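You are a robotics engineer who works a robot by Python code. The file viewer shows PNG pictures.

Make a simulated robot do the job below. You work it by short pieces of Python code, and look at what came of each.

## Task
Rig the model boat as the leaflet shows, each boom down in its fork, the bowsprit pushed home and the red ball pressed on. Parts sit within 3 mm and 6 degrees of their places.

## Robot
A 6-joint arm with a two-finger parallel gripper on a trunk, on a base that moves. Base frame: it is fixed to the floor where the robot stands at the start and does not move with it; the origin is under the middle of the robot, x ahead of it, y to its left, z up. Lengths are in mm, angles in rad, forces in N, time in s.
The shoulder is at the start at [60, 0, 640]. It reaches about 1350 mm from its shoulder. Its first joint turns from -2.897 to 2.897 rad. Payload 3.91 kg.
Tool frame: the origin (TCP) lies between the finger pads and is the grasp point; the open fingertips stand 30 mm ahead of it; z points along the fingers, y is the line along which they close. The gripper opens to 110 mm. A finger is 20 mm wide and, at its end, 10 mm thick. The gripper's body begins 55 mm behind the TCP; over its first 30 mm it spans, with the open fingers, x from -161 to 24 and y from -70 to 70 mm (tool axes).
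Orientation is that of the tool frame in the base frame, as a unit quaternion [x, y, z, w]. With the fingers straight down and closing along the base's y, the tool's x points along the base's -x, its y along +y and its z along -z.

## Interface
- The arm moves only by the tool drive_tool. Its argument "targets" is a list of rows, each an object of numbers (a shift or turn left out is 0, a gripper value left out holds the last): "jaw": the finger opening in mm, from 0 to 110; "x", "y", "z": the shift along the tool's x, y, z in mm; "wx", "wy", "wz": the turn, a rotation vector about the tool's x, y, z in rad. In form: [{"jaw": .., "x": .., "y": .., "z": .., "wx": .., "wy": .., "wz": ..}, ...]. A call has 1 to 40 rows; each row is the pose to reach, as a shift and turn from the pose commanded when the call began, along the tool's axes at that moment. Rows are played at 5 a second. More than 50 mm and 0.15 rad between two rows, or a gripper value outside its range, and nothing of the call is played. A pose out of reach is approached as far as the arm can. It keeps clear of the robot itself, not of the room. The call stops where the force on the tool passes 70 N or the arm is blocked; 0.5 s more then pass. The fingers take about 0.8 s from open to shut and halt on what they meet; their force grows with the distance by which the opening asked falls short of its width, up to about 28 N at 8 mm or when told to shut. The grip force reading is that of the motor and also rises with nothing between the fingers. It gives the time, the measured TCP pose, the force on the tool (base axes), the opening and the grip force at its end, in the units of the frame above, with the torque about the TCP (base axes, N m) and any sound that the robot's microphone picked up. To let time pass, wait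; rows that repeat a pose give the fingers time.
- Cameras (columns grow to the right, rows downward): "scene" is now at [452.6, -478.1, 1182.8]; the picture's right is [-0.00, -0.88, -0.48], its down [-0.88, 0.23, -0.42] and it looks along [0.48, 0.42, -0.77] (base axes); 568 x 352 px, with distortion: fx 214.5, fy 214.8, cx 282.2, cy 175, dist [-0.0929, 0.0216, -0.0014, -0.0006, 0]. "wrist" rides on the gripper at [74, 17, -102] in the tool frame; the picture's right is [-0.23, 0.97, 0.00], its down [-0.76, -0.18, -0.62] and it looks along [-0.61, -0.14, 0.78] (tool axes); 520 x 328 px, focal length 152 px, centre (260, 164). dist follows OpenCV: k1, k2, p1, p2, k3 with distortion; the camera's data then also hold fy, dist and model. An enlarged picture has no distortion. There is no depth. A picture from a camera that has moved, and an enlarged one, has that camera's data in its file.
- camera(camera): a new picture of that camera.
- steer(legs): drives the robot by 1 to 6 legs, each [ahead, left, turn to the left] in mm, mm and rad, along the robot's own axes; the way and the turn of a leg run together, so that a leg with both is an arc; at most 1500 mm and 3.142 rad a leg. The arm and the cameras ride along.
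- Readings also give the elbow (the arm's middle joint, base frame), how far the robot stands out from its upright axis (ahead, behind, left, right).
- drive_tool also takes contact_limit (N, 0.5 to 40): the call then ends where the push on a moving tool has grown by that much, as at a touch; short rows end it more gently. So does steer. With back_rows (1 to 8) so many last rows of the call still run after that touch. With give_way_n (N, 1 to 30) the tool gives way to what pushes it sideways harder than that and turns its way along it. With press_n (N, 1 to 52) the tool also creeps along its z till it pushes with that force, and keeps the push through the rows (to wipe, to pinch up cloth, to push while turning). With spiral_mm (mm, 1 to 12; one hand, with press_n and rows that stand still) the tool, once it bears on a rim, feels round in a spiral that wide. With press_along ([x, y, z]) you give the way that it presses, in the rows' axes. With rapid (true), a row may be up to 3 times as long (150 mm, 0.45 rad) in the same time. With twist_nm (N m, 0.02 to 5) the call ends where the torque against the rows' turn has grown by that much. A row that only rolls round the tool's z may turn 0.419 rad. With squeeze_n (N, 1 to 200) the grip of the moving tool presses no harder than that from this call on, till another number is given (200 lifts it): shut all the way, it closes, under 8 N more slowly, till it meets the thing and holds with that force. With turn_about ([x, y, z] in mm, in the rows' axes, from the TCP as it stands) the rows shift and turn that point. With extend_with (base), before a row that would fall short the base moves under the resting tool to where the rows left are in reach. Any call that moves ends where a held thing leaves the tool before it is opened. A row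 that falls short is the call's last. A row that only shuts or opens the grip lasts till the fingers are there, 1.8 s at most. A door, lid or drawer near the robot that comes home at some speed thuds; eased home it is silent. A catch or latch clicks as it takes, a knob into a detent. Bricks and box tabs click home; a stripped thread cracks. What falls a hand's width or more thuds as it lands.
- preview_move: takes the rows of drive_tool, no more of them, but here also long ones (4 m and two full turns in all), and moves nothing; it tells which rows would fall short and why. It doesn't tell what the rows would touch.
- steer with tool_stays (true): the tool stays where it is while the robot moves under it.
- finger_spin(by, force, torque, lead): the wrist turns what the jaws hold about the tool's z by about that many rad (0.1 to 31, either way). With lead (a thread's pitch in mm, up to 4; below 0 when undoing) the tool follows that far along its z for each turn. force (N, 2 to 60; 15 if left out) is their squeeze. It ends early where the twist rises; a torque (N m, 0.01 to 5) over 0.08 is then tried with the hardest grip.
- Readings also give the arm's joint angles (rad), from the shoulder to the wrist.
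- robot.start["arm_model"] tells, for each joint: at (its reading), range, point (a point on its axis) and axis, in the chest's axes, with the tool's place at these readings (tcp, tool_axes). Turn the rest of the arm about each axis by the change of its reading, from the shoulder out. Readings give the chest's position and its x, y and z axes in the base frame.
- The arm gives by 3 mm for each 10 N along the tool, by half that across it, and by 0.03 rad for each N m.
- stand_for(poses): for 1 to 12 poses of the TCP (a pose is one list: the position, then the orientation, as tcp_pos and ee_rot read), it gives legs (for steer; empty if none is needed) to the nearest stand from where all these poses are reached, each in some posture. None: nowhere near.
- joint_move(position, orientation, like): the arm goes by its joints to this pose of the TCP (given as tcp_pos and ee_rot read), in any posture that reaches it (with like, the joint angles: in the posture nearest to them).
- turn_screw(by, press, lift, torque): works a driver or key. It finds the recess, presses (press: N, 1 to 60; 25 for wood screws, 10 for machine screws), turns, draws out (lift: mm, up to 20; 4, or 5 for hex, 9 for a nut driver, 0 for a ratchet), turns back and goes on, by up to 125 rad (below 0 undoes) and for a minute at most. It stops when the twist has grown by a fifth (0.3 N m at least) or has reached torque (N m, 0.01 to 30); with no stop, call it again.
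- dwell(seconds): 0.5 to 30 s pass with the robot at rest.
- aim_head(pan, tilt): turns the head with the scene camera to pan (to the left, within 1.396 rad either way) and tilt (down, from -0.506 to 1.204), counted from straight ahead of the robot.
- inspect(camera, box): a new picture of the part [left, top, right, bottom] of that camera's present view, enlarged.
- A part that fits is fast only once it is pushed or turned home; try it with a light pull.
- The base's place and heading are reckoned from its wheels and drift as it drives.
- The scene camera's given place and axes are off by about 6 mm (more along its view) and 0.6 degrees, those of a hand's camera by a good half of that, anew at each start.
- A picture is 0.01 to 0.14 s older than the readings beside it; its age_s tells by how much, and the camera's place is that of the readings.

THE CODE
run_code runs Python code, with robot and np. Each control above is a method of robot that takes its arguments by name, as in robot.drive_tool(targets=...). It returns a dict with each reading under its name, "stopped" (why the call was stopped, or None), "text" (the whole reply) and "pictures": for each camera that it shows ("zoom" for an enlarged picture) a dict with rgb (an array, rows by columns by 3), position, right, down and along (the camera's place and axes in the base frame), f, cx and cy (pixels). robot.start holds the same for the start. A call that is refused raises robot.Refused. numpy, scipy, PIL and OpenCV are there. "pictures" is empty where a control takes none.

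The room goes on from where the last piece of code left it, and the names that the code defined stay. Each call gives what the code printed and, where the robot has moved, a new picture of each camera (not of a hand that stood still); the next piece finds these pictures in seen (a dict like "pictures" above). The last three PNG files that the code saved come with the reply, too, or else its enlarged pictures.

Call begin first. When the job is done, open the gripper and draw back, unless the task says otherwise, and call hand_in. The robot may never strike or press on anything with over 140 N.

Request:
begin()

```text
The code runs in /workdir/runs/start0.
t: 0.0
tcp_pos: [299.7, -513.5, 1117.1]
ee_rot: [0.0, 1.0, 0.0, 0.0]
wrist_force: [0.7, 0.1, 0.5]
wrist_torque: [-0.03, 0.0, 0.02]
grip_width: 110.1
finger_force: 0.0
joint angles: [1.136, -0.042, 0.0, 1.534, 0.0, 1.648, -1.134]
elbow: [71.1, -17.4, 1231.6]
robot x, y, heading: [-2.3, 0.4, 0.001]
stands out: [463.0, 305.0, 305.0, 583.0]
chest position: [60.9, -0.5, 639.3]
chest axes: [[1.0, 0.0, -0.0017], [0.0, 1.0, 0.0017], [0.0017, -0.0017, 1.0]]
head pan, tilt: [0.504, -0.499]
at 0 s; pictures: scene, wrist
```

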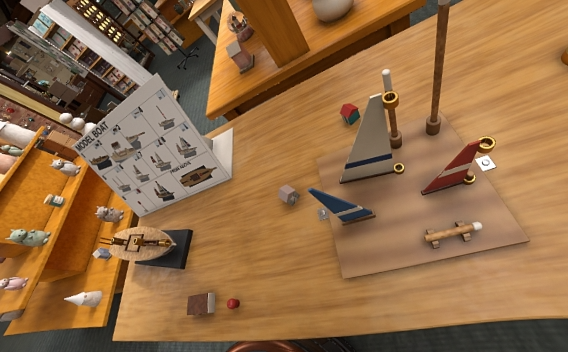

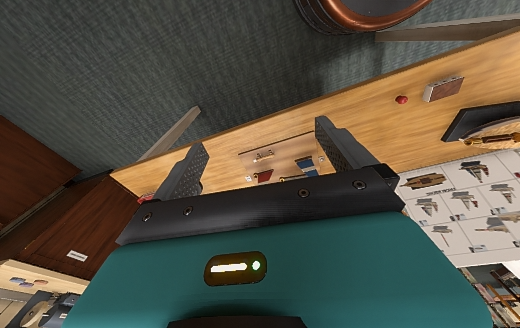

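```python
print(robot.start.keys())
print(robot.start['arm_model'])
print({k:v for k,v in robot.start['pictures']['scene'].items() if k!='rgb'})
r=robot.inspect(camera='scene',box=[70,65,240,225])
print(r['text'])
r=robot.inspect(camera='scene',box=[90,205,260,330])
r=robot.inspect(camera='scene',box=[270,0,540,290])
```

```text
dict_keys(['stopped', 'text', 't', 'tcp_pos', 'ee_rot', 'wrist_force', 'wrist_torque', 'grip_width', 'finger_force', 'joint angles', 'elbow', 'robot x, y, heading', 'stands out', 'chest position', 'chest axes', 'head pan, tilt', 'pictures', 'arm_model'])
{'at': [1.13551, -0.04189, 0.0, 1.53467, 0.00052, 1.64742, -1.13499], 'range': [[-2.86234, 2.86234], [-1.46608, 2.05949], [0.0, 0.0], [0.03491, 2.56563], [-2.86234, 2.86234], [-2.00713, 2.00713], [-3.00197, 3.00197]], 'point': [[-0.9, 0.8, -149.4], [-1.1, 1.1, 0.6], [-4.6, 8.1, 178.3], [6.9, -17.3, 594.9], [78.9, -172.3, 655.0], [235.3, -508.6, 684.8], [235.5, -508.8, 614.8]], 'axis': [[0.0017, -0.0017, -1.0], [0.9067, 0.4217, 0.0009], [0.0, 0.0, 0.0], [0.9067, 0.4217, 0.0009], [0.4203, -0.9039, 0.0801], [0.9067, 0.4217, 0.0014], [0.0028, -0.0026, -1.0]], 'slides': [False, False, False, False, False, False, False], 'tcp': [235.8, -509.1, 479.8], 'tool_axes': [[-1.0, 0.0004, -0.0028], [0.0004, 1.0, -0.0026], [0.0028, -0.0026, -1.0]]}
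{'position': array([ 452.6, -478.1, 1182.8]), 'right': array([-7.000e-04, -8.751e-01, -4.840e-01]), 'down': array([-0.8778,  0.2324, -0.4189]), 'along': array([ 0.4791,  0.4245, -0.7683]), 'f': 214.5, 'cx': 282.2, 'cy': 175.0, 'fy': 214.8, 'dist': array([-0.0929,  0.0216, -0.0014, -0.0006,  0.    ]), 'model': 'radial', 'age_s': 0.046}
2.01 times; it has an f, cx and cy of its own
at 0 s; pictures: 002_zoom.png, 003_zoom.png, 004_zoom.png
```

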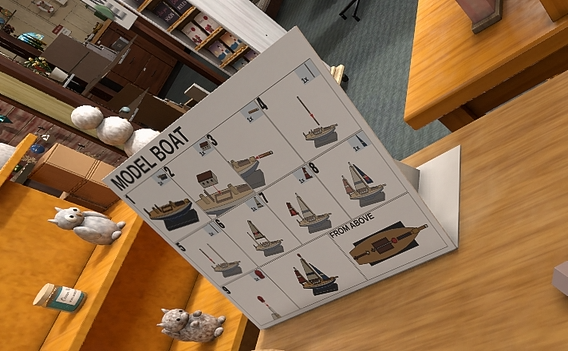

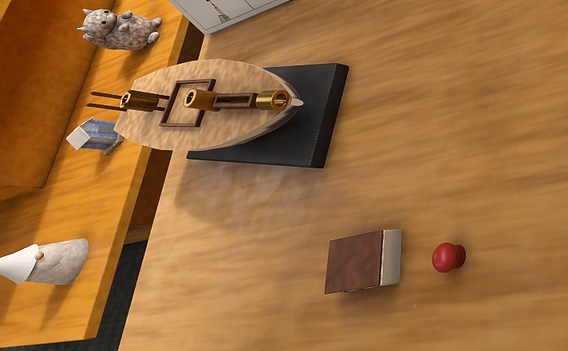

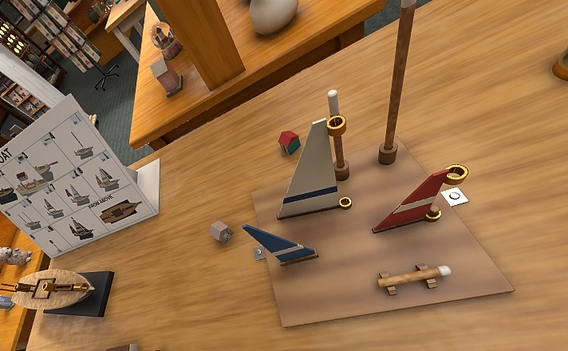

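```python
import cv2, math
from PIL import Image
from scipy.spatial.transform import Rotation as R
def save(name,arr): Image.fromarray(np.ascontiguousarray(arr).astype(np.uint8)).save(name)
def zoom(cam,box):
    return robot.inspect(camera=cam,box=[float(b) for b in box])['pictures']['zoom']
def ray(p,u,v):
    if 'dist' in p and p['dist'] is not None:
        K=np.array([[p['f'],0,p['cx']],[0,p.get('fy',p['f']),p['cy']],[0,0,1]])
        x,y=cv2.undistortPointsIter(np.array([[[u,v]]],float),K,np.array(p['dist']),None,None,(3,50,1e-9))[0,0]
    else:
        x=(u-p['cx'])/p['f']; y=(v-p['cy'])/p.get('fy',p['f'])
    d=np.array(p['right'])*x+np.array(p['down'])*y+np.array(p['along'])
    return np.array(p['position'],float),d/np.linalg.norm(d)
def proj(p,P):
    P=np.atleast_2d(np.array(P,float))-np.array(p['position'])
    c=np.stack([P@np.array(p['right']),P@np.array(p['down']),P@np.array(p['along'])],1)
    x=c[:,0]/c[:,2];y=c[:,1]/c[:,2]
    if 'dist' in p and p['dist'] is not None:
        k1,k2,p1,p2,k3=p['dist'];r2=x*x+y*y
        s=1+k1*r2+k2*r2**2+k3*r2**3
        x,y=x*s+2*p1*x*y+p2*(r2+2*x*x),y*s+p1*(r2+2*y*y)+2*p2*x*y
    return np.stack([x*p['f']+p['cx'],y*p.get('fy',p['f'])+p['cy']],1)
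def onz(p,u,v,z):
    o,d=ray(p,u,v); return o+d*(z-o[2])/d[2]
def tri(obs):
    A=np.zeros((3,3));b=np.zeros(3)
    rs=[ray(*o) for o in obs]
    for o,d in rs:
        M=np.eye(3)-np.outer(d,d);A+=M;b+=M@o
    P=np.linalg.solve(A,b)
    return P,[round(float(np.linalg.norm(np.cross(P-o,d))),2) for o,d in rs]
np.set_printoptions(precision=2,suppress=True,linewidth=150)
S0=robot.start['pictures']['scene'];W0=robot.start['pictures']['wrist']
zs=[zoom('scene',b) for b in ([80,125,160,175],[125,75,205,135],[100,160,180,220],[150,130,235,200])]
for i,z in enumerate(zs): print(z['rgb'].shape,{k:v for k,v in z.items() if k!='rgb'})
save('a.png',cv2.resize(np.vstack([np.hstack([zs[0]['rgb'],zs[1]['rgb']]),np.hstack([zs[2]['rgb'],zs[3]['rgb']])]),None,fx=1.4,fy=1.4,interpolation=cv2.INTER_CUBIC))
```

```text
(351, 568, 3) {'position': array([ 452.6, -478.1, 1182.8]), 'right': array([-0.  , -0.88, -0.48]), 'down': array([-0.88,  0.23, -0.42]), 'along': array([ 0.48,  0.42, -0.77]), 'f': 1317.6, 'cx': 1340.3, 'cy': 338.8, 'age_s': 0.046}
(351, 568, 3) {'position': array([ 452.6, -478.1, 1182.8]), 'right': array([-0.  , -0.88, -0.48]), 'down': array([-0.88,  0.23, -0.42]), 'along': array([ 0.48,  0.42, -0.77]), 'f': 1146.9, 'cx': 940.4, 'cy': 567.3, 'age_s': 0.046}
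(351, 568, 3) {'position': array([ 452.6, -478.1, 1182.8]), 'right': array([-0.  , -0.88, -0.48]), 'down': array([-0.88,  0.23, -0.42]), 'along': array([ 0.48,  0.42, -0.77]), 'f': 1178.0, 'cx': 1104.5, 'cy': 85.8, 'age_s': 0.046}
(351, 568, 3) {'position': array([ 452.6, -478.1, 1182.8]), 'right': array([-0.  , -0.88, -0.48]), 'down': array([-0.88,  0.23, -0.42]), 'along': array([ 0.48,  0.42, -0.77]), 'f': 1039.1, 'cx': 730.7, 'cy': 224.9, 'age_s': 0.046}
at 0 s; pictures: a.png
```

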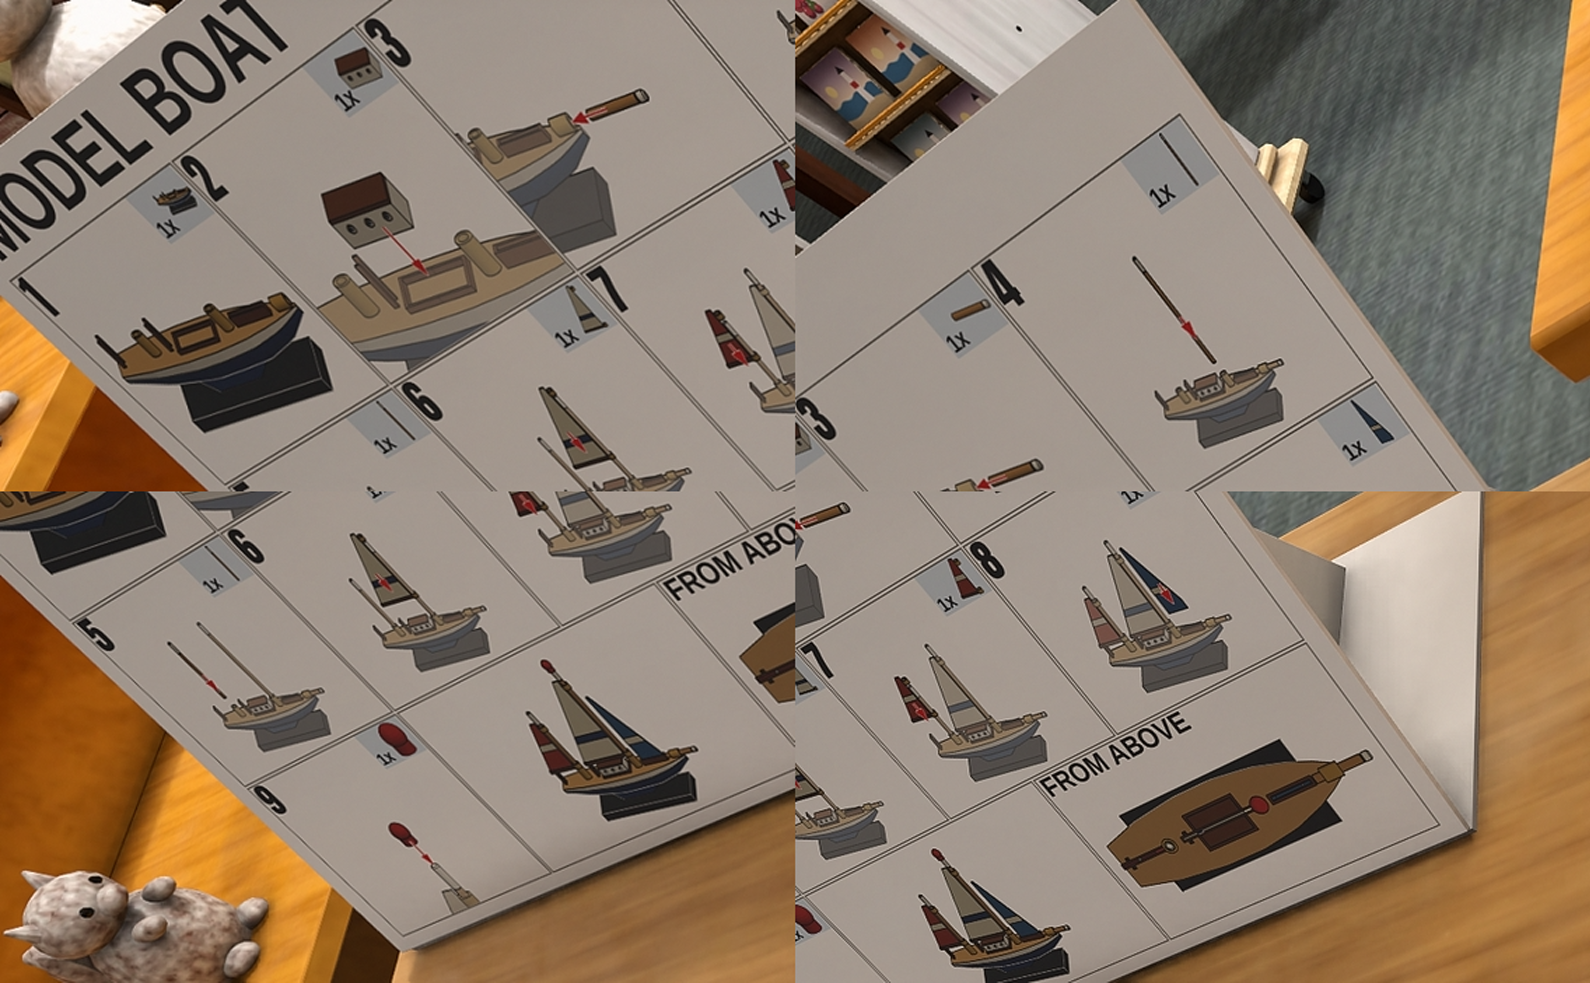

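```python
def mosaic(zs,pts):
    # pts HxWx3 world points -> image
    H,W,_=pts.shape;out=np.zeros((H,W,3));wt=np.zeros((H,W))
    for z in zs:
        uv=proj(z,pts.reshape(-1,3)).reshape(H,W,2).astype(np.float32)
        h,w,_=z['rgb'].shape
        m=np.clip(np.minimum(np.minimum(uv[...,0],w-1-uv[...,0]),np.minimum(uv[...,1],h-1-uv[...,1])),0,None)
        im=cv2.remap(z['rgb'],uv[...,0],uv[...,1],cv2.INTER_CUBIC)
        b=m>wt;out[b]=im[b];wt[b]=m[b]
    return out
zs=[]
for x in range(70,230,50):
    for y in range(70,220,32):
        zs.append(zoom('scene',[x,y,x+64,y+40]))
zl=zoom('scene',[70,65,240,225])
print({k:v for k,v in zl.items() if k!='rgb'})
cs=[(100,183),(298,26),(457,247),(261,329)]
ds=np.array([ray(zl,*c)[1] for c in cs])
# parallelogram: a*d0 - b*d1 + c*d2 - d*d3=0
M=np.stack([ds[0],-ds[1],ds[2],-ds[3]],1);s=np.linalg.svd(M)[2][-1];s=s/s[0]
Q=ds*s[:,None]
print(Q,np.linalg.norm(Q[1]-Q[0]),np.linalg.norm(Q[3]-Q[0]),np.dot(Q[1]-Q[0],Q[3]-Q[0]))
Wd=2000;Ht=int(Wd*np.linalg.norm(Q[3]-Q[0])/np.linalg.norm(Q[1]-Q[0]))
a,b=np.meshgrid(np.linspace(0,1,Wd),np.linspace(0,1,Ht))
pts=zl['position']+500*(Q[0]+a[...,None]*(Q[1]-Q[0])+b[...,None]*(Q[3]-Q[0]))
leaf=mosaic(zs,pts);save('leaf.png',np.clip(leaf*1.3,0,255))
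```

```text
{'position': array([ 452.6, -478.1, 1182.8]), 'right': array([-0.  , -0.88, -0.48]), 'down': array([-0.88,  0.23, -0.42]), 'along': array([ 0.48,  0.42, -0.77]), 'f': 431.3, 'cx': 560.1, 'cy': 240.8, 'age_s': 0.046}
[[ 0.41  0.9  -0.13]
 [ 0.46  0.42 -0.13]
 [ 0.31  0.42 -0.43]
 [ 0.25  0.9  -0.43]] 0.4821844872009934 0.336434991720728 -0.004980581058273898
at 0 s; pictures: leaf.png
```

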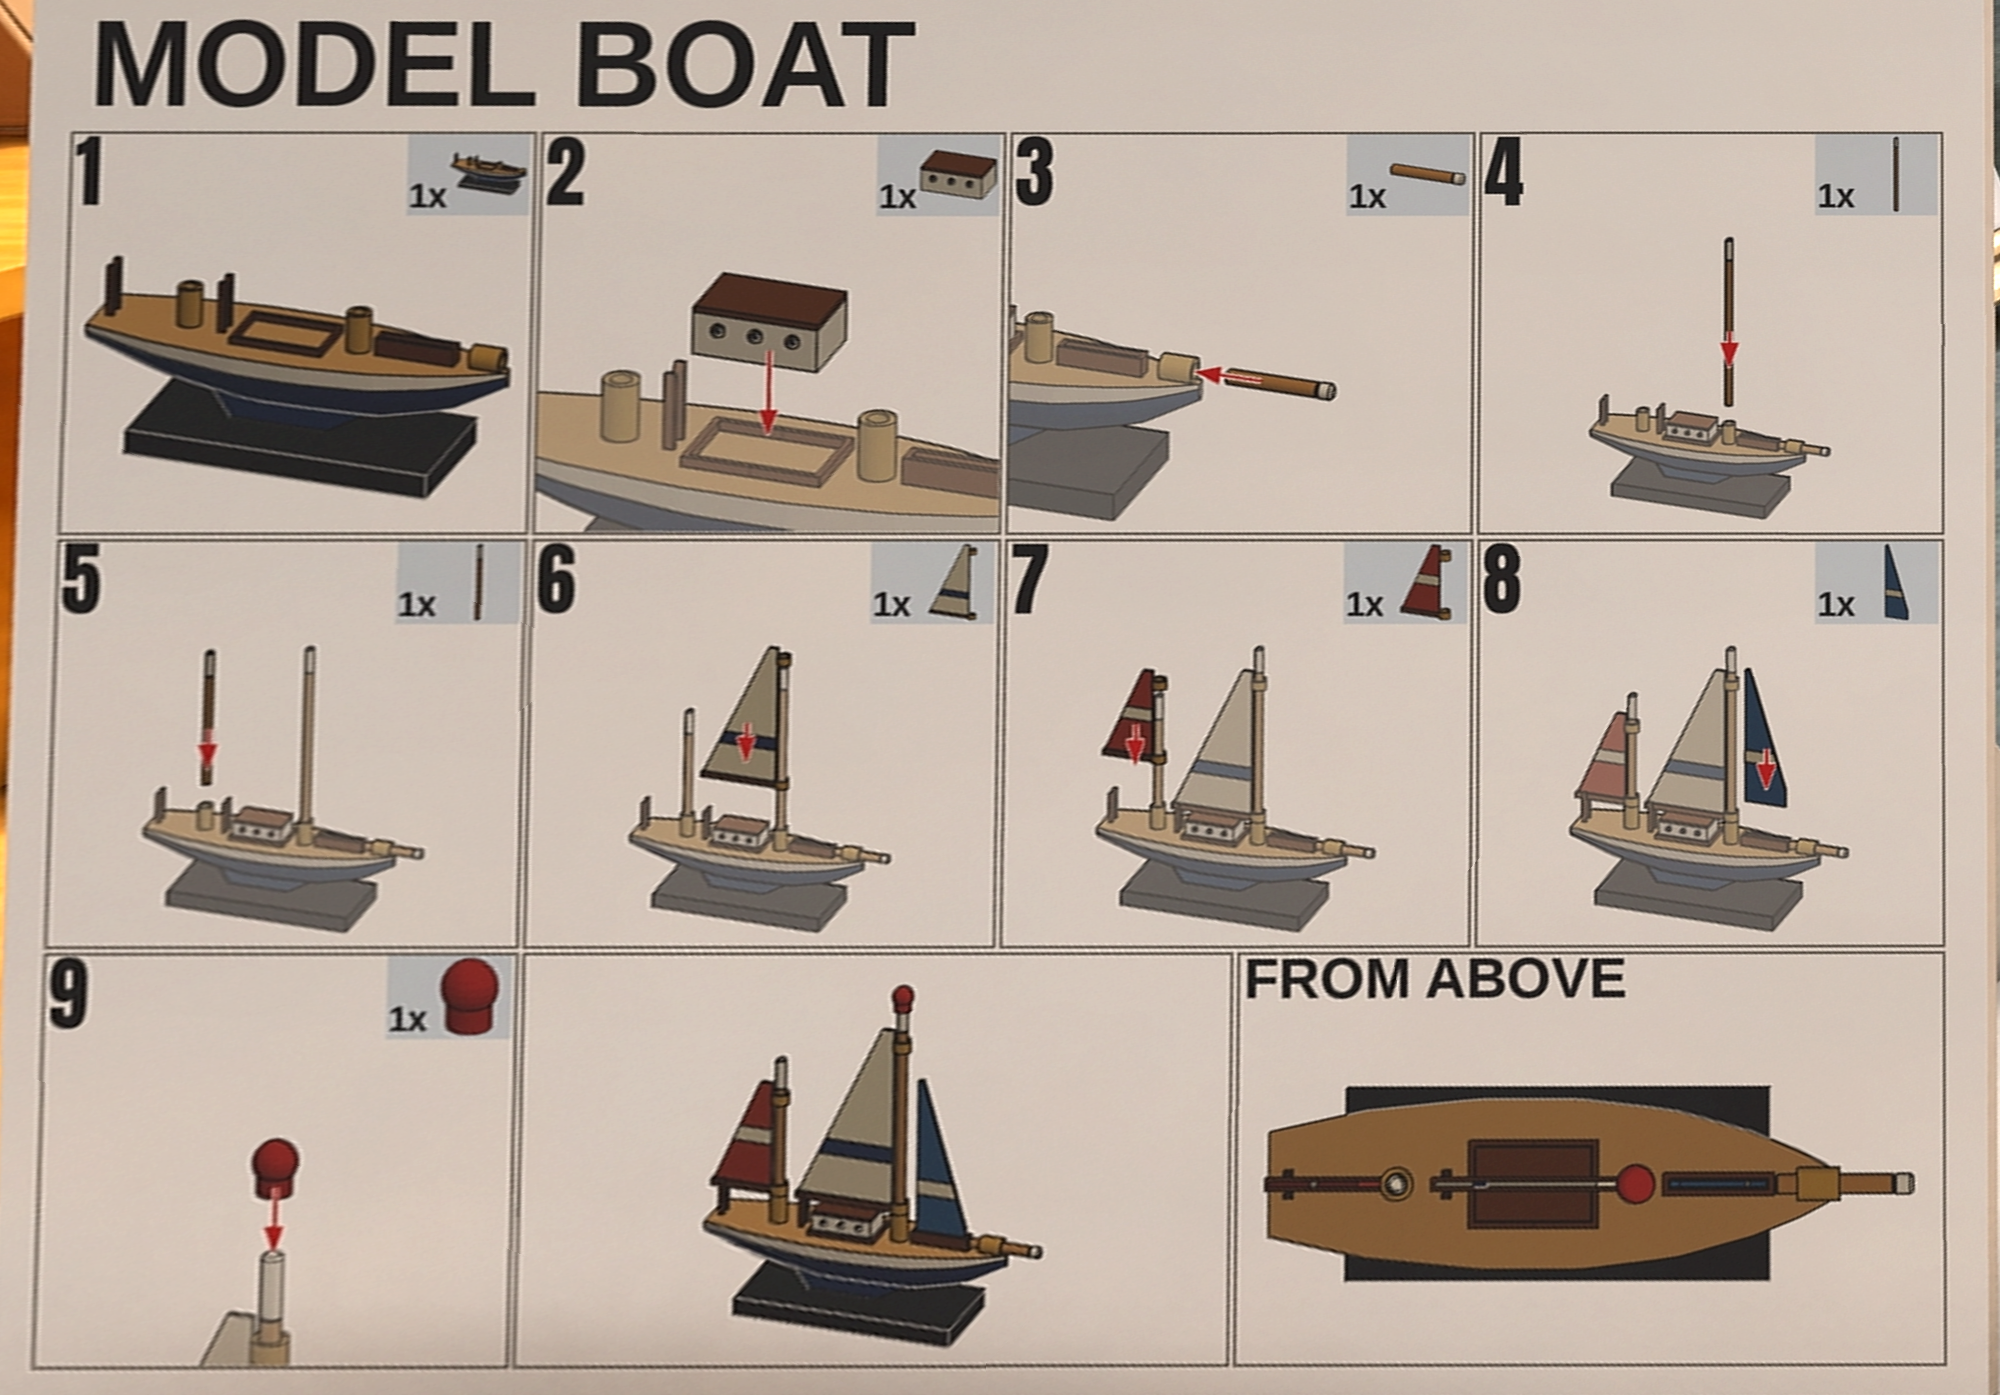

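```python
def grid(ims,n=2,f=1.4):
    ims=[i['rgb'] if isinstance(i,dict) else i for i in ims]
    h=max(i.shape[0] for i in ims);w=max(i.shape[1] for i in ims)
    ims=[np.pad(i,((0,h-i.shape[0]),(0,w-i.shape[1]),(0,0))) for i in ims]
    while len(ims)%n: ims.append(np.zeros_like(ims[0]))
    g=np.vstack([np.hstack(ims[i:i+n]) for i in range(0,len(ims),n)])
    return cv2.resize(g,None,fx=f,fy=f,interpolation=cv2.INTER_CUBIC) if f!=1 else g
Z0=[zoom('scene',b) for b in ([95,215,200,275],[175,280,255,325],[270,170,385,235],[410,205,495,255],[405,125,510,205],[325,60,450,190])]
save('a.png',grid(Z0,2,1.5))
```

```text
at 0 s; pictures: a.png
```

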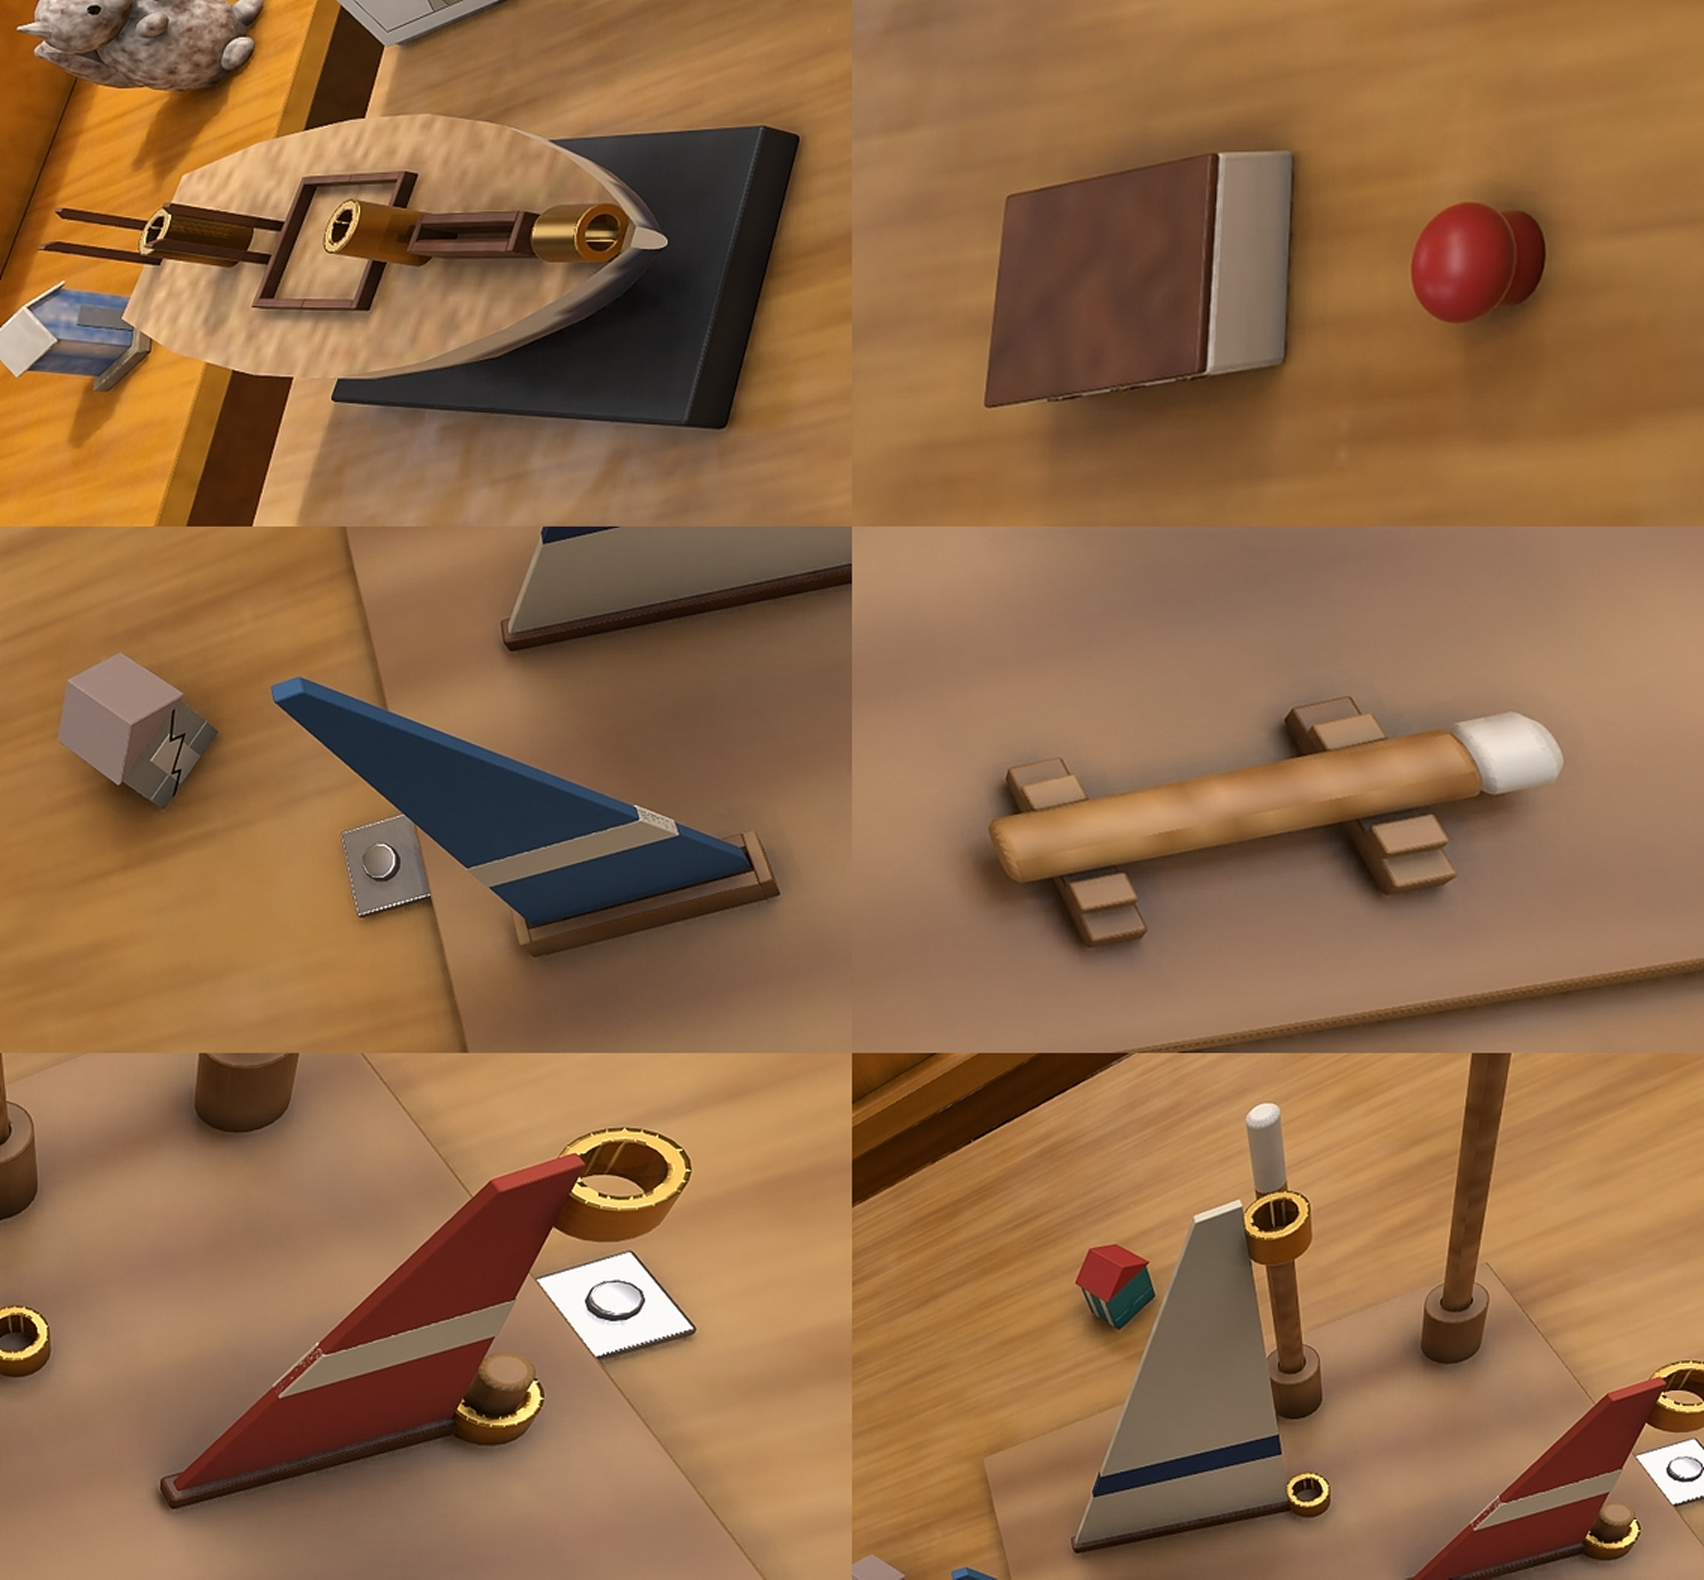

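```python
print({k:v for k,v in W0.items() if k!='rgb'})
zw=zoom('wrist',[380,60,480,125])
save('a.png',grid([zw,zoom('wrist',[225,125,335,195]),zoom('scene',[375,150,425,185]),zoom('scene',[370,60,430,115])],2,1.5))
print(tri([(S0,232.5,303.5),(W0,401.5,99)]))
```

```text
{'position': array([ 226.8, -495.1, 1217.3]), 'right': array([ 0.23,  0.97, -0.  ]), 'down': array([ 0.76, -0.18,  0.62]), 'along': array([ 0.61, -0.14, -0.78]), 'f': 151.5, 'cx': 260.0, 'cy': 164.0, 'age_s': 0.028}
(array([ 424.13, -154.97,  799.07]), [3.63, 3.63])
at 0 s; pictures: a.png
```

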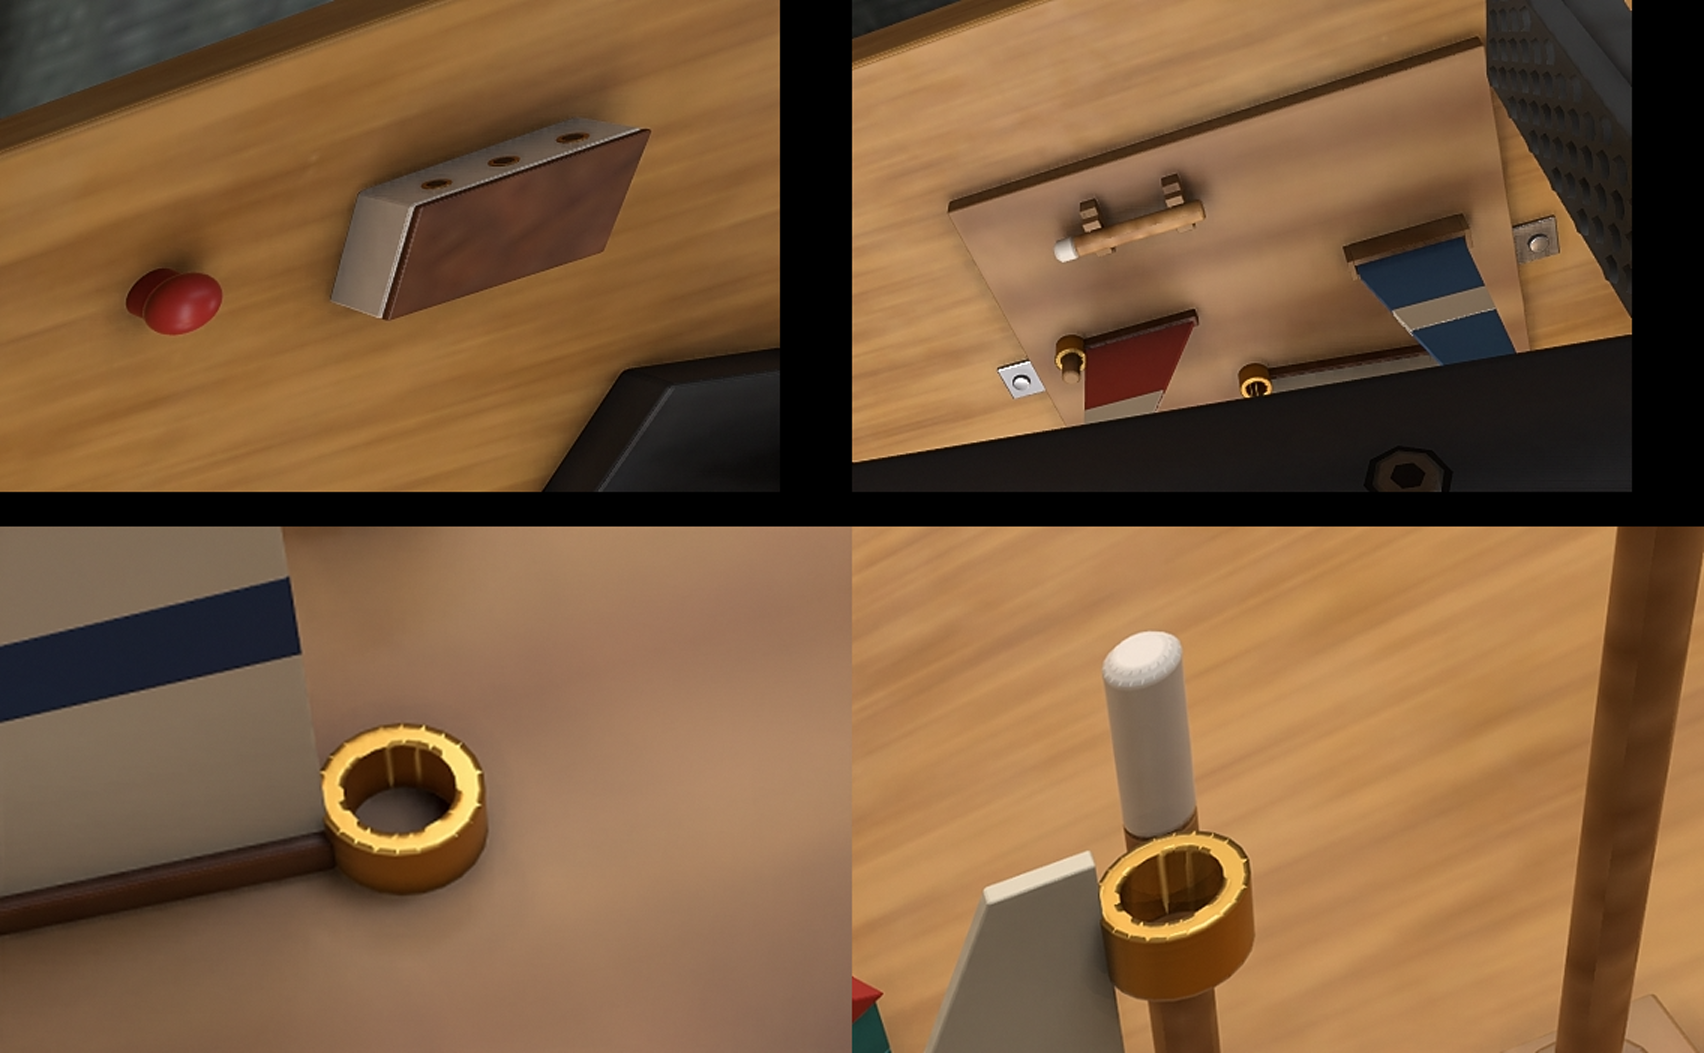

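```python
zb=zoom('wrist',[225,125,335,195])
def G(g,i,u,v,f=1.5,w=568,h=351,n=2):
    return (g[i],(u+.5)/f-.5-(i%n)*w,(v+.5)/f-.5-(i//n)*h)
gg=[zw,zb]
print('ball',tri([G(Z0,1,1463,262),G(gg,0,184,303)]))
print('cabin',tri([G(Z0,1,1207,374),G(gg,0,415,207)]),tri([G(Z0,1,986,407),G(gg,0,650,130)]),tri([G(Z0,1,1217,154),G(gg,0,387,319)]))
print('clampR',tri([G(Z0,4,615,1298),G(gg,1,1020,381)]))
print('clampL',tri([G(Z0,2,378,860),G(gg,1,1538,243)]))
print('sprit tip',tri([G(Z0,3,1545,750),G(gg,1,1058,251)]))
for n,uv in dict(tabL=(113,340),tabR=(568,309),tabfar=(215,128),b1=(343,277),b2=(528,240),b3=(316,152),b4=(447,117),mast=(433,131),miz=(396,143),ring=(398,170),boomend=(340,182),jib1=(343,222),jib2=(375,215),redring=(469,181),redend=(421,194),stand1=(186,269),stand2=(193,231),leaf1=(140,217),leaf2=(233,179),ball=(236,303),spr=(450,238)).items():
    print(n,onz(S0,*uv,790))
```

```text
ball (array([ 424.23, -157.31,  805.37]), [2.61, 2.61])
cabin (array([ 404.25, -102.47,  814.43]), [2.74, 2.74]) (array([395.85, -42.6 , 815.69]), [3.2, 3.2]) (array([442.08, -94.62, 813.19]), [2.54, 2.54])
clampR (array([ 622.64, -634.16,  789.03]), [0.89, 0.89])
clampL (array([ 587.8 , -353.66,  791.24]), [2.16, 2.16])
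sprit tip (array([ 521.64, -585.32,  813.15]), [0.6, 0.6])
tabL [305.09 292.32 790.  ]
tabR [ 423.28 -634.69  790.  ]
tabfar [959.41  11.38 790.  ]
b1 [ 469.83 -378.56  790.  ]
b2 [ 499.23 -635.22  790.  ]
b3 [ 734.12 -349.84  790.  ]
b4 [ 727.02 -611.95  790.  ]
mast [ 705.34 -581.09  790.  ]
miz [ 701.14 -514.1   790.  ]
ring [ 643.55 -503.64  790.  ]
boomend [ 646.1  -394.43  790.  ]
jib1 [ 564.2  -389.85  790.  ]
jib2 [ 567.77 -447.86  790.  ]
redring [ 596.32 -600.59  790.  ]
redend [ 590.26 -527.91  790.  ]
stand1 [495.61  23.62 790.  ]
stand2 [595.32  22.02 790.  ]
leaf1 [679.31 337.01 790.  ]
leaf2 [ 726.09 -105.48  790.  ]
ball [ 424.89 -151.74  790.  ]
spr [ 513.75 -548.27  790.  ]
at 0 s; pictures: 040_zoom.png
```

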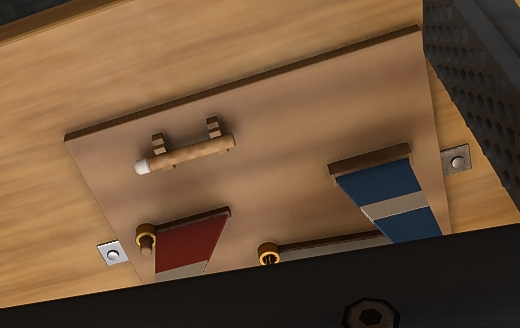

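```python
ST={'last':robot.start}
def upd(r):
    if 'tcp_pos' in r: ST['last']=r
    return r
def pose():
    r=ST['last'];return np.array(r['tcp_pos'],float),R.from_quat(r['ee_rot'])
def show(r):
    p=np.array(r['tcp_pos']);M=R.from_quat(r['ee_rot']).as_matrix()
    print('t',r['t'],'p',p,'x',np.round(M[:,0],3).tolist(),'z',np.round(M[:,2],3).tolist(),'F',r['wrist_force'],'T',r['wrist_torque'],'w',r['grip_width'],'ff',r['finger_force'],'stop',r['stopped'])
def rows_to(P,Rt=None,step=40,astep=0.12,jaw=None,hold=0,base=None):
    p,Rc=base if base else pose()
    P=p if P is None else np.array(P,float)
    Rt=Rc if Rt is None else Rt
    d=Rc.inv().apply(P-p);w=(Rc.inv()*Rt).as_rotvec()
    n=int(max(1,math.ceil(np.linalg.norm(d)/step),math.ceil(np.linalg.norm(w)/astep)))
    rows=[]
    for i in list(range(1,n+1))+[n]*hold:
        s=i/n
        row=dict(zip(['x','y','z','wx','wy','wz'],[float(v) for v in np.r_[d*s,w*s]]))
        if jaw is not None: row['jaw']=float(jaw)
        rows.append(row)
    return rows
def go(P=None,Rt=None,step=40,astep=0.12,jaw=None,hold=0,quiet=False,**kw):
    rows=rows_to(P,Rt,step,astep,jaw,hold)
    assert len(rows)<=40,len(rows)
    r=upd(robot.drive_tool(targets=rows,**kw))
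    if not quiet or r['stopped']: show(r)
    return r
def prev(P,Rt=None):
    r=robot.preview_move(targets=rows_to(P,Rt,step=100,astep=0.3));print(r['text'])
def down(yaw):
    # fingers down; yaw=0: head towards +x
    return R.from_euler('z',yaw,degrees=True)*R.from_quat([0,1,0,0])
def camtool(pic):
    p,Rc=pose()
    return Rc.inv().apply(pic['position']-p),Rc.inv().apply(pic['right']),Rc.inv().apply(pic['along'])
print(camtool(S0))
r=go([320,-300,1130],down(0))
print(r['text'])
print(camtool(r['pictures']['scene']))
```

```text
(array([-152.9,   35.4,  -65.7]), array([ 0.  , -0.88,  0.48]), array([-0.48,  0.42,  0.77]))
t 2.5 p [ 318.7 -298.6 1129.5] x [-1.0, -0.0, 0.002] z [-0.002, 0.002, -1.0] F [-0.3, 0.2, -0.6] T [-0.01, 0.02, 0.01] w 110.1 ff 0.0 stop None
t: 2.5
tcp_pos: [318.7, -298.6, 1129.5]
ee_rot: [0.0, 1.0, 0.001, -0.001]
wrist_force: [-0.3, 0.2, -0.6]
wrist_torque: [-0.01, 0.02, 0.01]
grip_width: 110.1
finger_force: 0.0
joint angles: [0.859, -0.319, 0.0, 1.758, 0.0, 1.705, -0.859]
elbow: [-33.1, 109.3, 1216.6]
joints allow a turn about the tool's z of: [3.84, -2.094]
robot x, y, heading: [-2.3, 0.4, 0.001]
stands out: [482.0, 305.0, 305.0, 369.0]
chest position: [62.0, -0.6, 639.4]
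chest axes: [[1.0, 0.0, -0.0012], [0.0, 1.0, 0.0003], [0.0012, -0.0003, 1.0]]
head pan, tilt: [0.504, -0.499]
Traceback (most recent call last):
  File "code7", line 41, in <module>
    print(camtool(r['pictures']['scene']))
                  ~~~~~~~~~~~~~^^^^^^^^^
KeyError: 'scene'
at 2 s; pictures: scene, wrist
```

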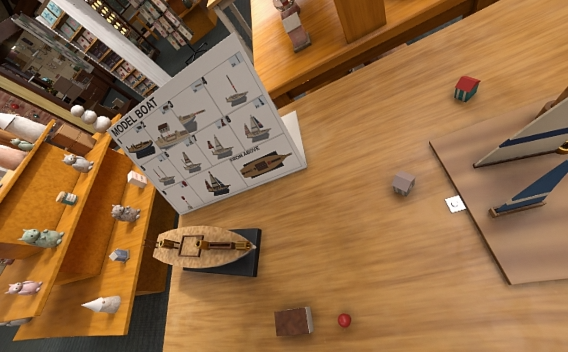

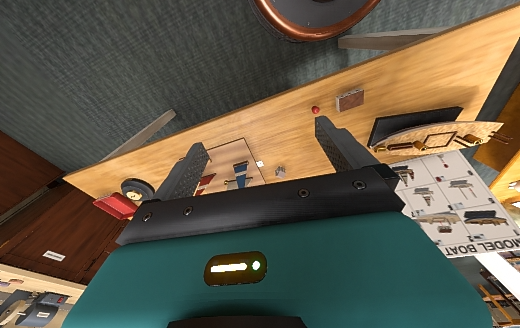

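```python
def head(pan,tilt):
    return upd(robot.aim_head(pan=float(pan),tilt=float(tilt)))
def cam(c='scene'):
    r=robot.camera(camera=c);return r['pictures'][c]
print(camtool(seen['scene']))
ims=[]
for pt in [(0,0),(0,0.6),(0,1.15)]:
    r=head(*pt);p=cam();print(r['head pan, tilt'],camtool(p),r['stands out']);ims.append(p)
save('a.png',grid(ims,2,1.4))
```

```text
(array([-152.87,   34.73,  -67.14]), array([ 0.  , -0.88,  0.48]), array([-0.48,  0.42,  0.77]))
[-0.002, -0.002] (array([-110.03,   -0.23,  -34.52]), array([ 0., -1., -0.]), array([-0., -0.,  1.])) [446.0, 305.0, 305.0, 369.0]
[-0.002, 0.545] (array([-56.73,  -0.23, -35.31]), array([ 0., -1., -0.]), array([ 0.52, -0.  ,  0.86])) [428.0, 305.0, 305.0, 369.0]
[-0.002, 0.545] (array([-56.73,  -0.23, -35.31]), array([ 0., -1., -0.]), array([ 0.52, -0.  ,  0.86])) [428.0, 305.0, 305.0, 369.0]
at 6 s; pictures: scene, wrist, a.png
```

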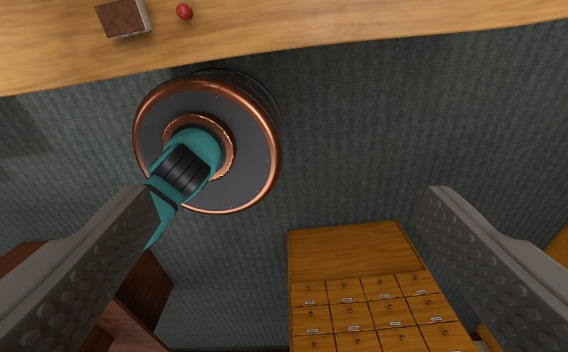

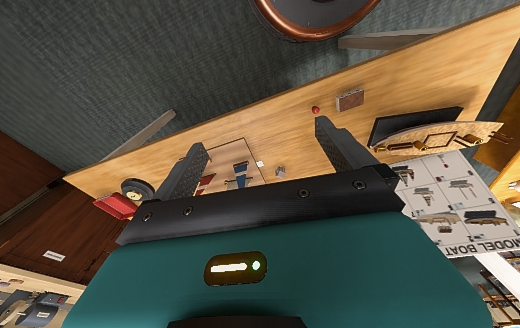

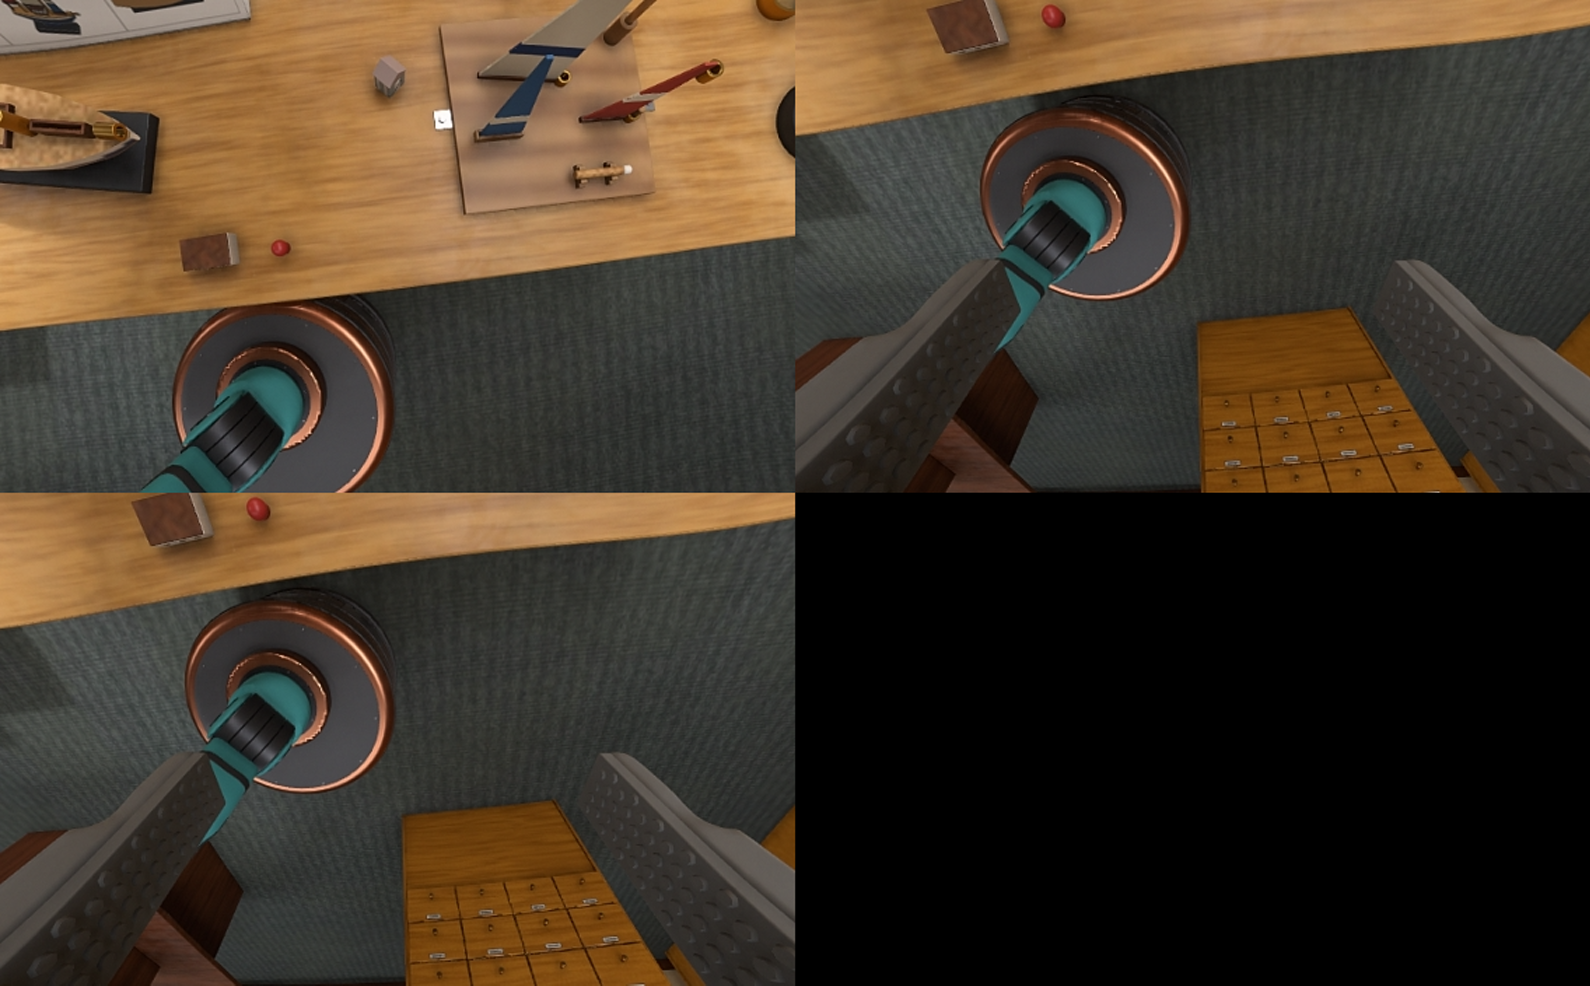

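```python
print(r['text'])
r=head(0,0.2);print(r['text']);p=cam();print(camtool(p))
```

```text
t: 6.2
tcp_pos: [318.8, -298.7, 1129.4]
ee_rot: [0.0, 1.0, 0.001, -0.001]
wrist_force: [-0.1, -0.1, 0.2]
wrist_torque: [0.03, -0.02, 0.0]
grip_width: 110.1
finger_force: 0.0
joint angles: [0.859, -0.319, 0.0, 1.758, 0.0, 1.705, -0.859]
elbow: [-33.1, 109.3, 1216.6]
robot x, y, heading: [-2.3, 0.4, 0.001]
stands out: [428.0, 305.0, 305.0, 369.0]
chest position: [62.0, -0.6, 639.4]
chest axes: [[1.0, 0.0, -0.0013], [0.0, 1.0, 0.0004], [0.0013, -0.0004, 1.0]]
head pan, tilt: [-0.002, 0.545]
cut short: leg 1
t: 7.4
tcp_pos: [318.8, -298.7, 1129.4]
ee_rot: [0.0, 1.0, 0.001, -0.001]
wrist_force: [-0.1, 0.2, -1.1]
wrist_torque: [-0.01, -0.02, 0.0]
grip_width: 110.1
finger_force: 0.0
joint angles: [0.859, -0.319, 0.0, 1.758, 0.0, 1.705, -0.859]
elbow: [-33.1, 109.3, 1216.6]
robot x, y, heading: [-2.3, 0.4, 0.001]
stands out: [439.0, 305.0, 305.0, 369.0]
chest position: [62.0, -0.6, 639.4]
chest axes: [[1.0, 0.0, -0.0013], [0.0, 1.0, 0.0004], [0.0013, -0.0004, 1.0]]
head pan, tilt: [-0.002, 0.202]
(array([-90.14,  -0.24, -31.38]), array([ 0., -1., -0.]), array([ 0.2 , -0.  ,  0.98]))
at 7 s; pictures: scene, wrist
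```

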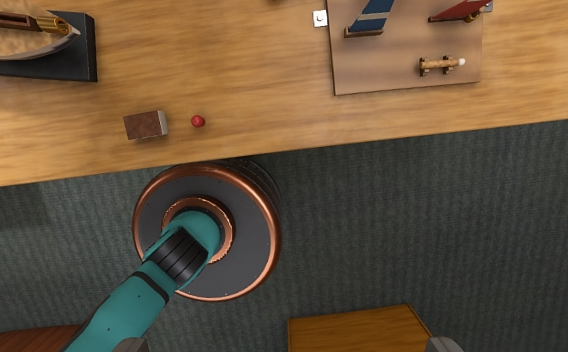

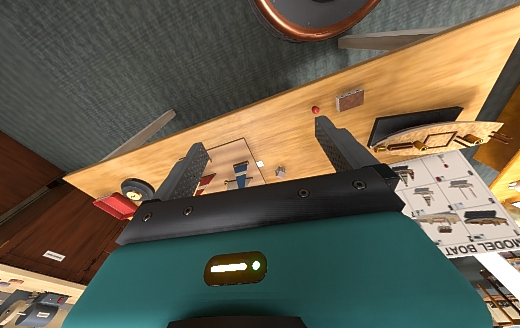

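```python
from scipy.optimize import least_squares
def zoomat(c,pic,P,half=None,mag=5.5):
    u,v=proj(pic,P)[0];h,w,_=pic['rgb'].shape
    hw=w/mag/2;hh=h/mag/2
    if not(0<=u<w and 0<=v<h): return None
    u=np.clip(u,hw,w-hw-1);v=np.clip(v,hh,h-hh-1)
    return zoom(c,[u-hw,v-hh,u+hw,v+hh])
def rays(p,uv):
    uv=np.asarray(uv,float)
    x=(uv[:,0]-p['cx'])/p['f'];y=(uv[:,1]-p['cy'])/p.get('fy',p['f'])
    return np.stack([x,y,np.ones_like(x)],1)/np.sqrt(x*x+y*y+1)[:,None]
def ballfit(z,dbg=False):
    im=cv2.GaussianBlur(z['rgb'].astype(np.float32),(0,0),0.8)+4
    q=im[...,1]/im[...,0]
    m=(q<0.47).astype(np.uint8)
    n,lab,st,ce=cv2.connectedComponentsWithStats(m)
    if n<2: return None
    h,w=m.shape
    best=None
    for k in range(1,n):
        if st[k,4]<300: continue
        sc=np.median(q[lab==k])
        if best is None or sc<best[0]: best=(sc,k)
    if best is None: return None
    cs,_=cv2.findContours((lab==best[1]).astype(np.uint8),cv2.RETR_EXTERNAL,cv2.CHAIN_APPROX_NONE)
    c=max(cs,key=len)[:,0,:].astype(float)
    D=rays(z,c);rng=np.random.default_rng(0);bb=(0,None)
    tol=1.0/z['f']
    for it in range(400):
        i=rng.choice(len(D),3,replace=False)
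        try:a=np.linalg.solve(D[i],np.ones(3))
        except: continue
        th=np.arccos(min(1,1/np.linalg.norm(a)));a/=np.linalg.norm(a)
        inl=np.abs(np.arccos(np.clip(D@a,-1,1))-th)<tol
        if inl.sum()>bb[0]: bb=(inl.sum(),inl)
    inl=bb[1]
    a=np.linalg.lstsq(D[inl],np.ones(inl.sum()),rcond=None)[0];th=np.arccos(1/np.linalg.norm(a));a/=np.linalg.norm(a)
    return a,th+0.5/z['f'],inl.mean()
BALL=np.array([424,-157,805.])
OBS=[]
def ballobs():
    for c in ('scene','wrist'):
        pic=cam(c);z=zoomat(c,pic,BALL,mag=5)
        if z is None: print(c,'out');continue
        f=ballfit(z)
        if f is None: print(c,'none');continue
        OBS.append(dict(c=c,z=z,a=f[0],th=f[1],q=f[2],pose=pose(),head=ST['last']['head pan, tilt']))
        M=np.stack([z['right'],z['down'],z['along']],1)
        print(c,round(f[2],2),z['position']+M@f[0]*9/np.sin(f[1]),round(9/np.sin(f[1])))
head(0,0.35)
go([400,-160,980],down(0));ballobs()
go([420,-160,900],down(0));ballobs()
save('a.png',grid([o['z'] for o in OBS],2,1))
```

```text
t 10.3 p [ 400.2 -158.2  980.7] x [-1.0, 0.0, 0.004] z [-0.004, -0.002, -1.0] F [-0.8, -0.1, 0.0] T [0.0, 0.01, 0.03] w 110.1 ff 0.0 stop None
scene 0.78 [ 427.91 -162.21  825.92] 193
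wrist 0.76 [ 414.68 -162.11  829.5 ] 269
t 11.4 p [ 420.3 -161.3  901.3] x [-1.0, 0.0, -0.006] z [0.006, 0.0, -1.0] F [0.8, -0.3, -0.1] T [0.0, 0.02, 0.0] w 110.1 ff 0.0 stop None
scene 0.65 [ 429.85 -162.51  820.79] 130
wrist 0.73 [ 417.07 -160.95  824.22] 192
at 11 s; pictures: scene, wrist, a.png
```

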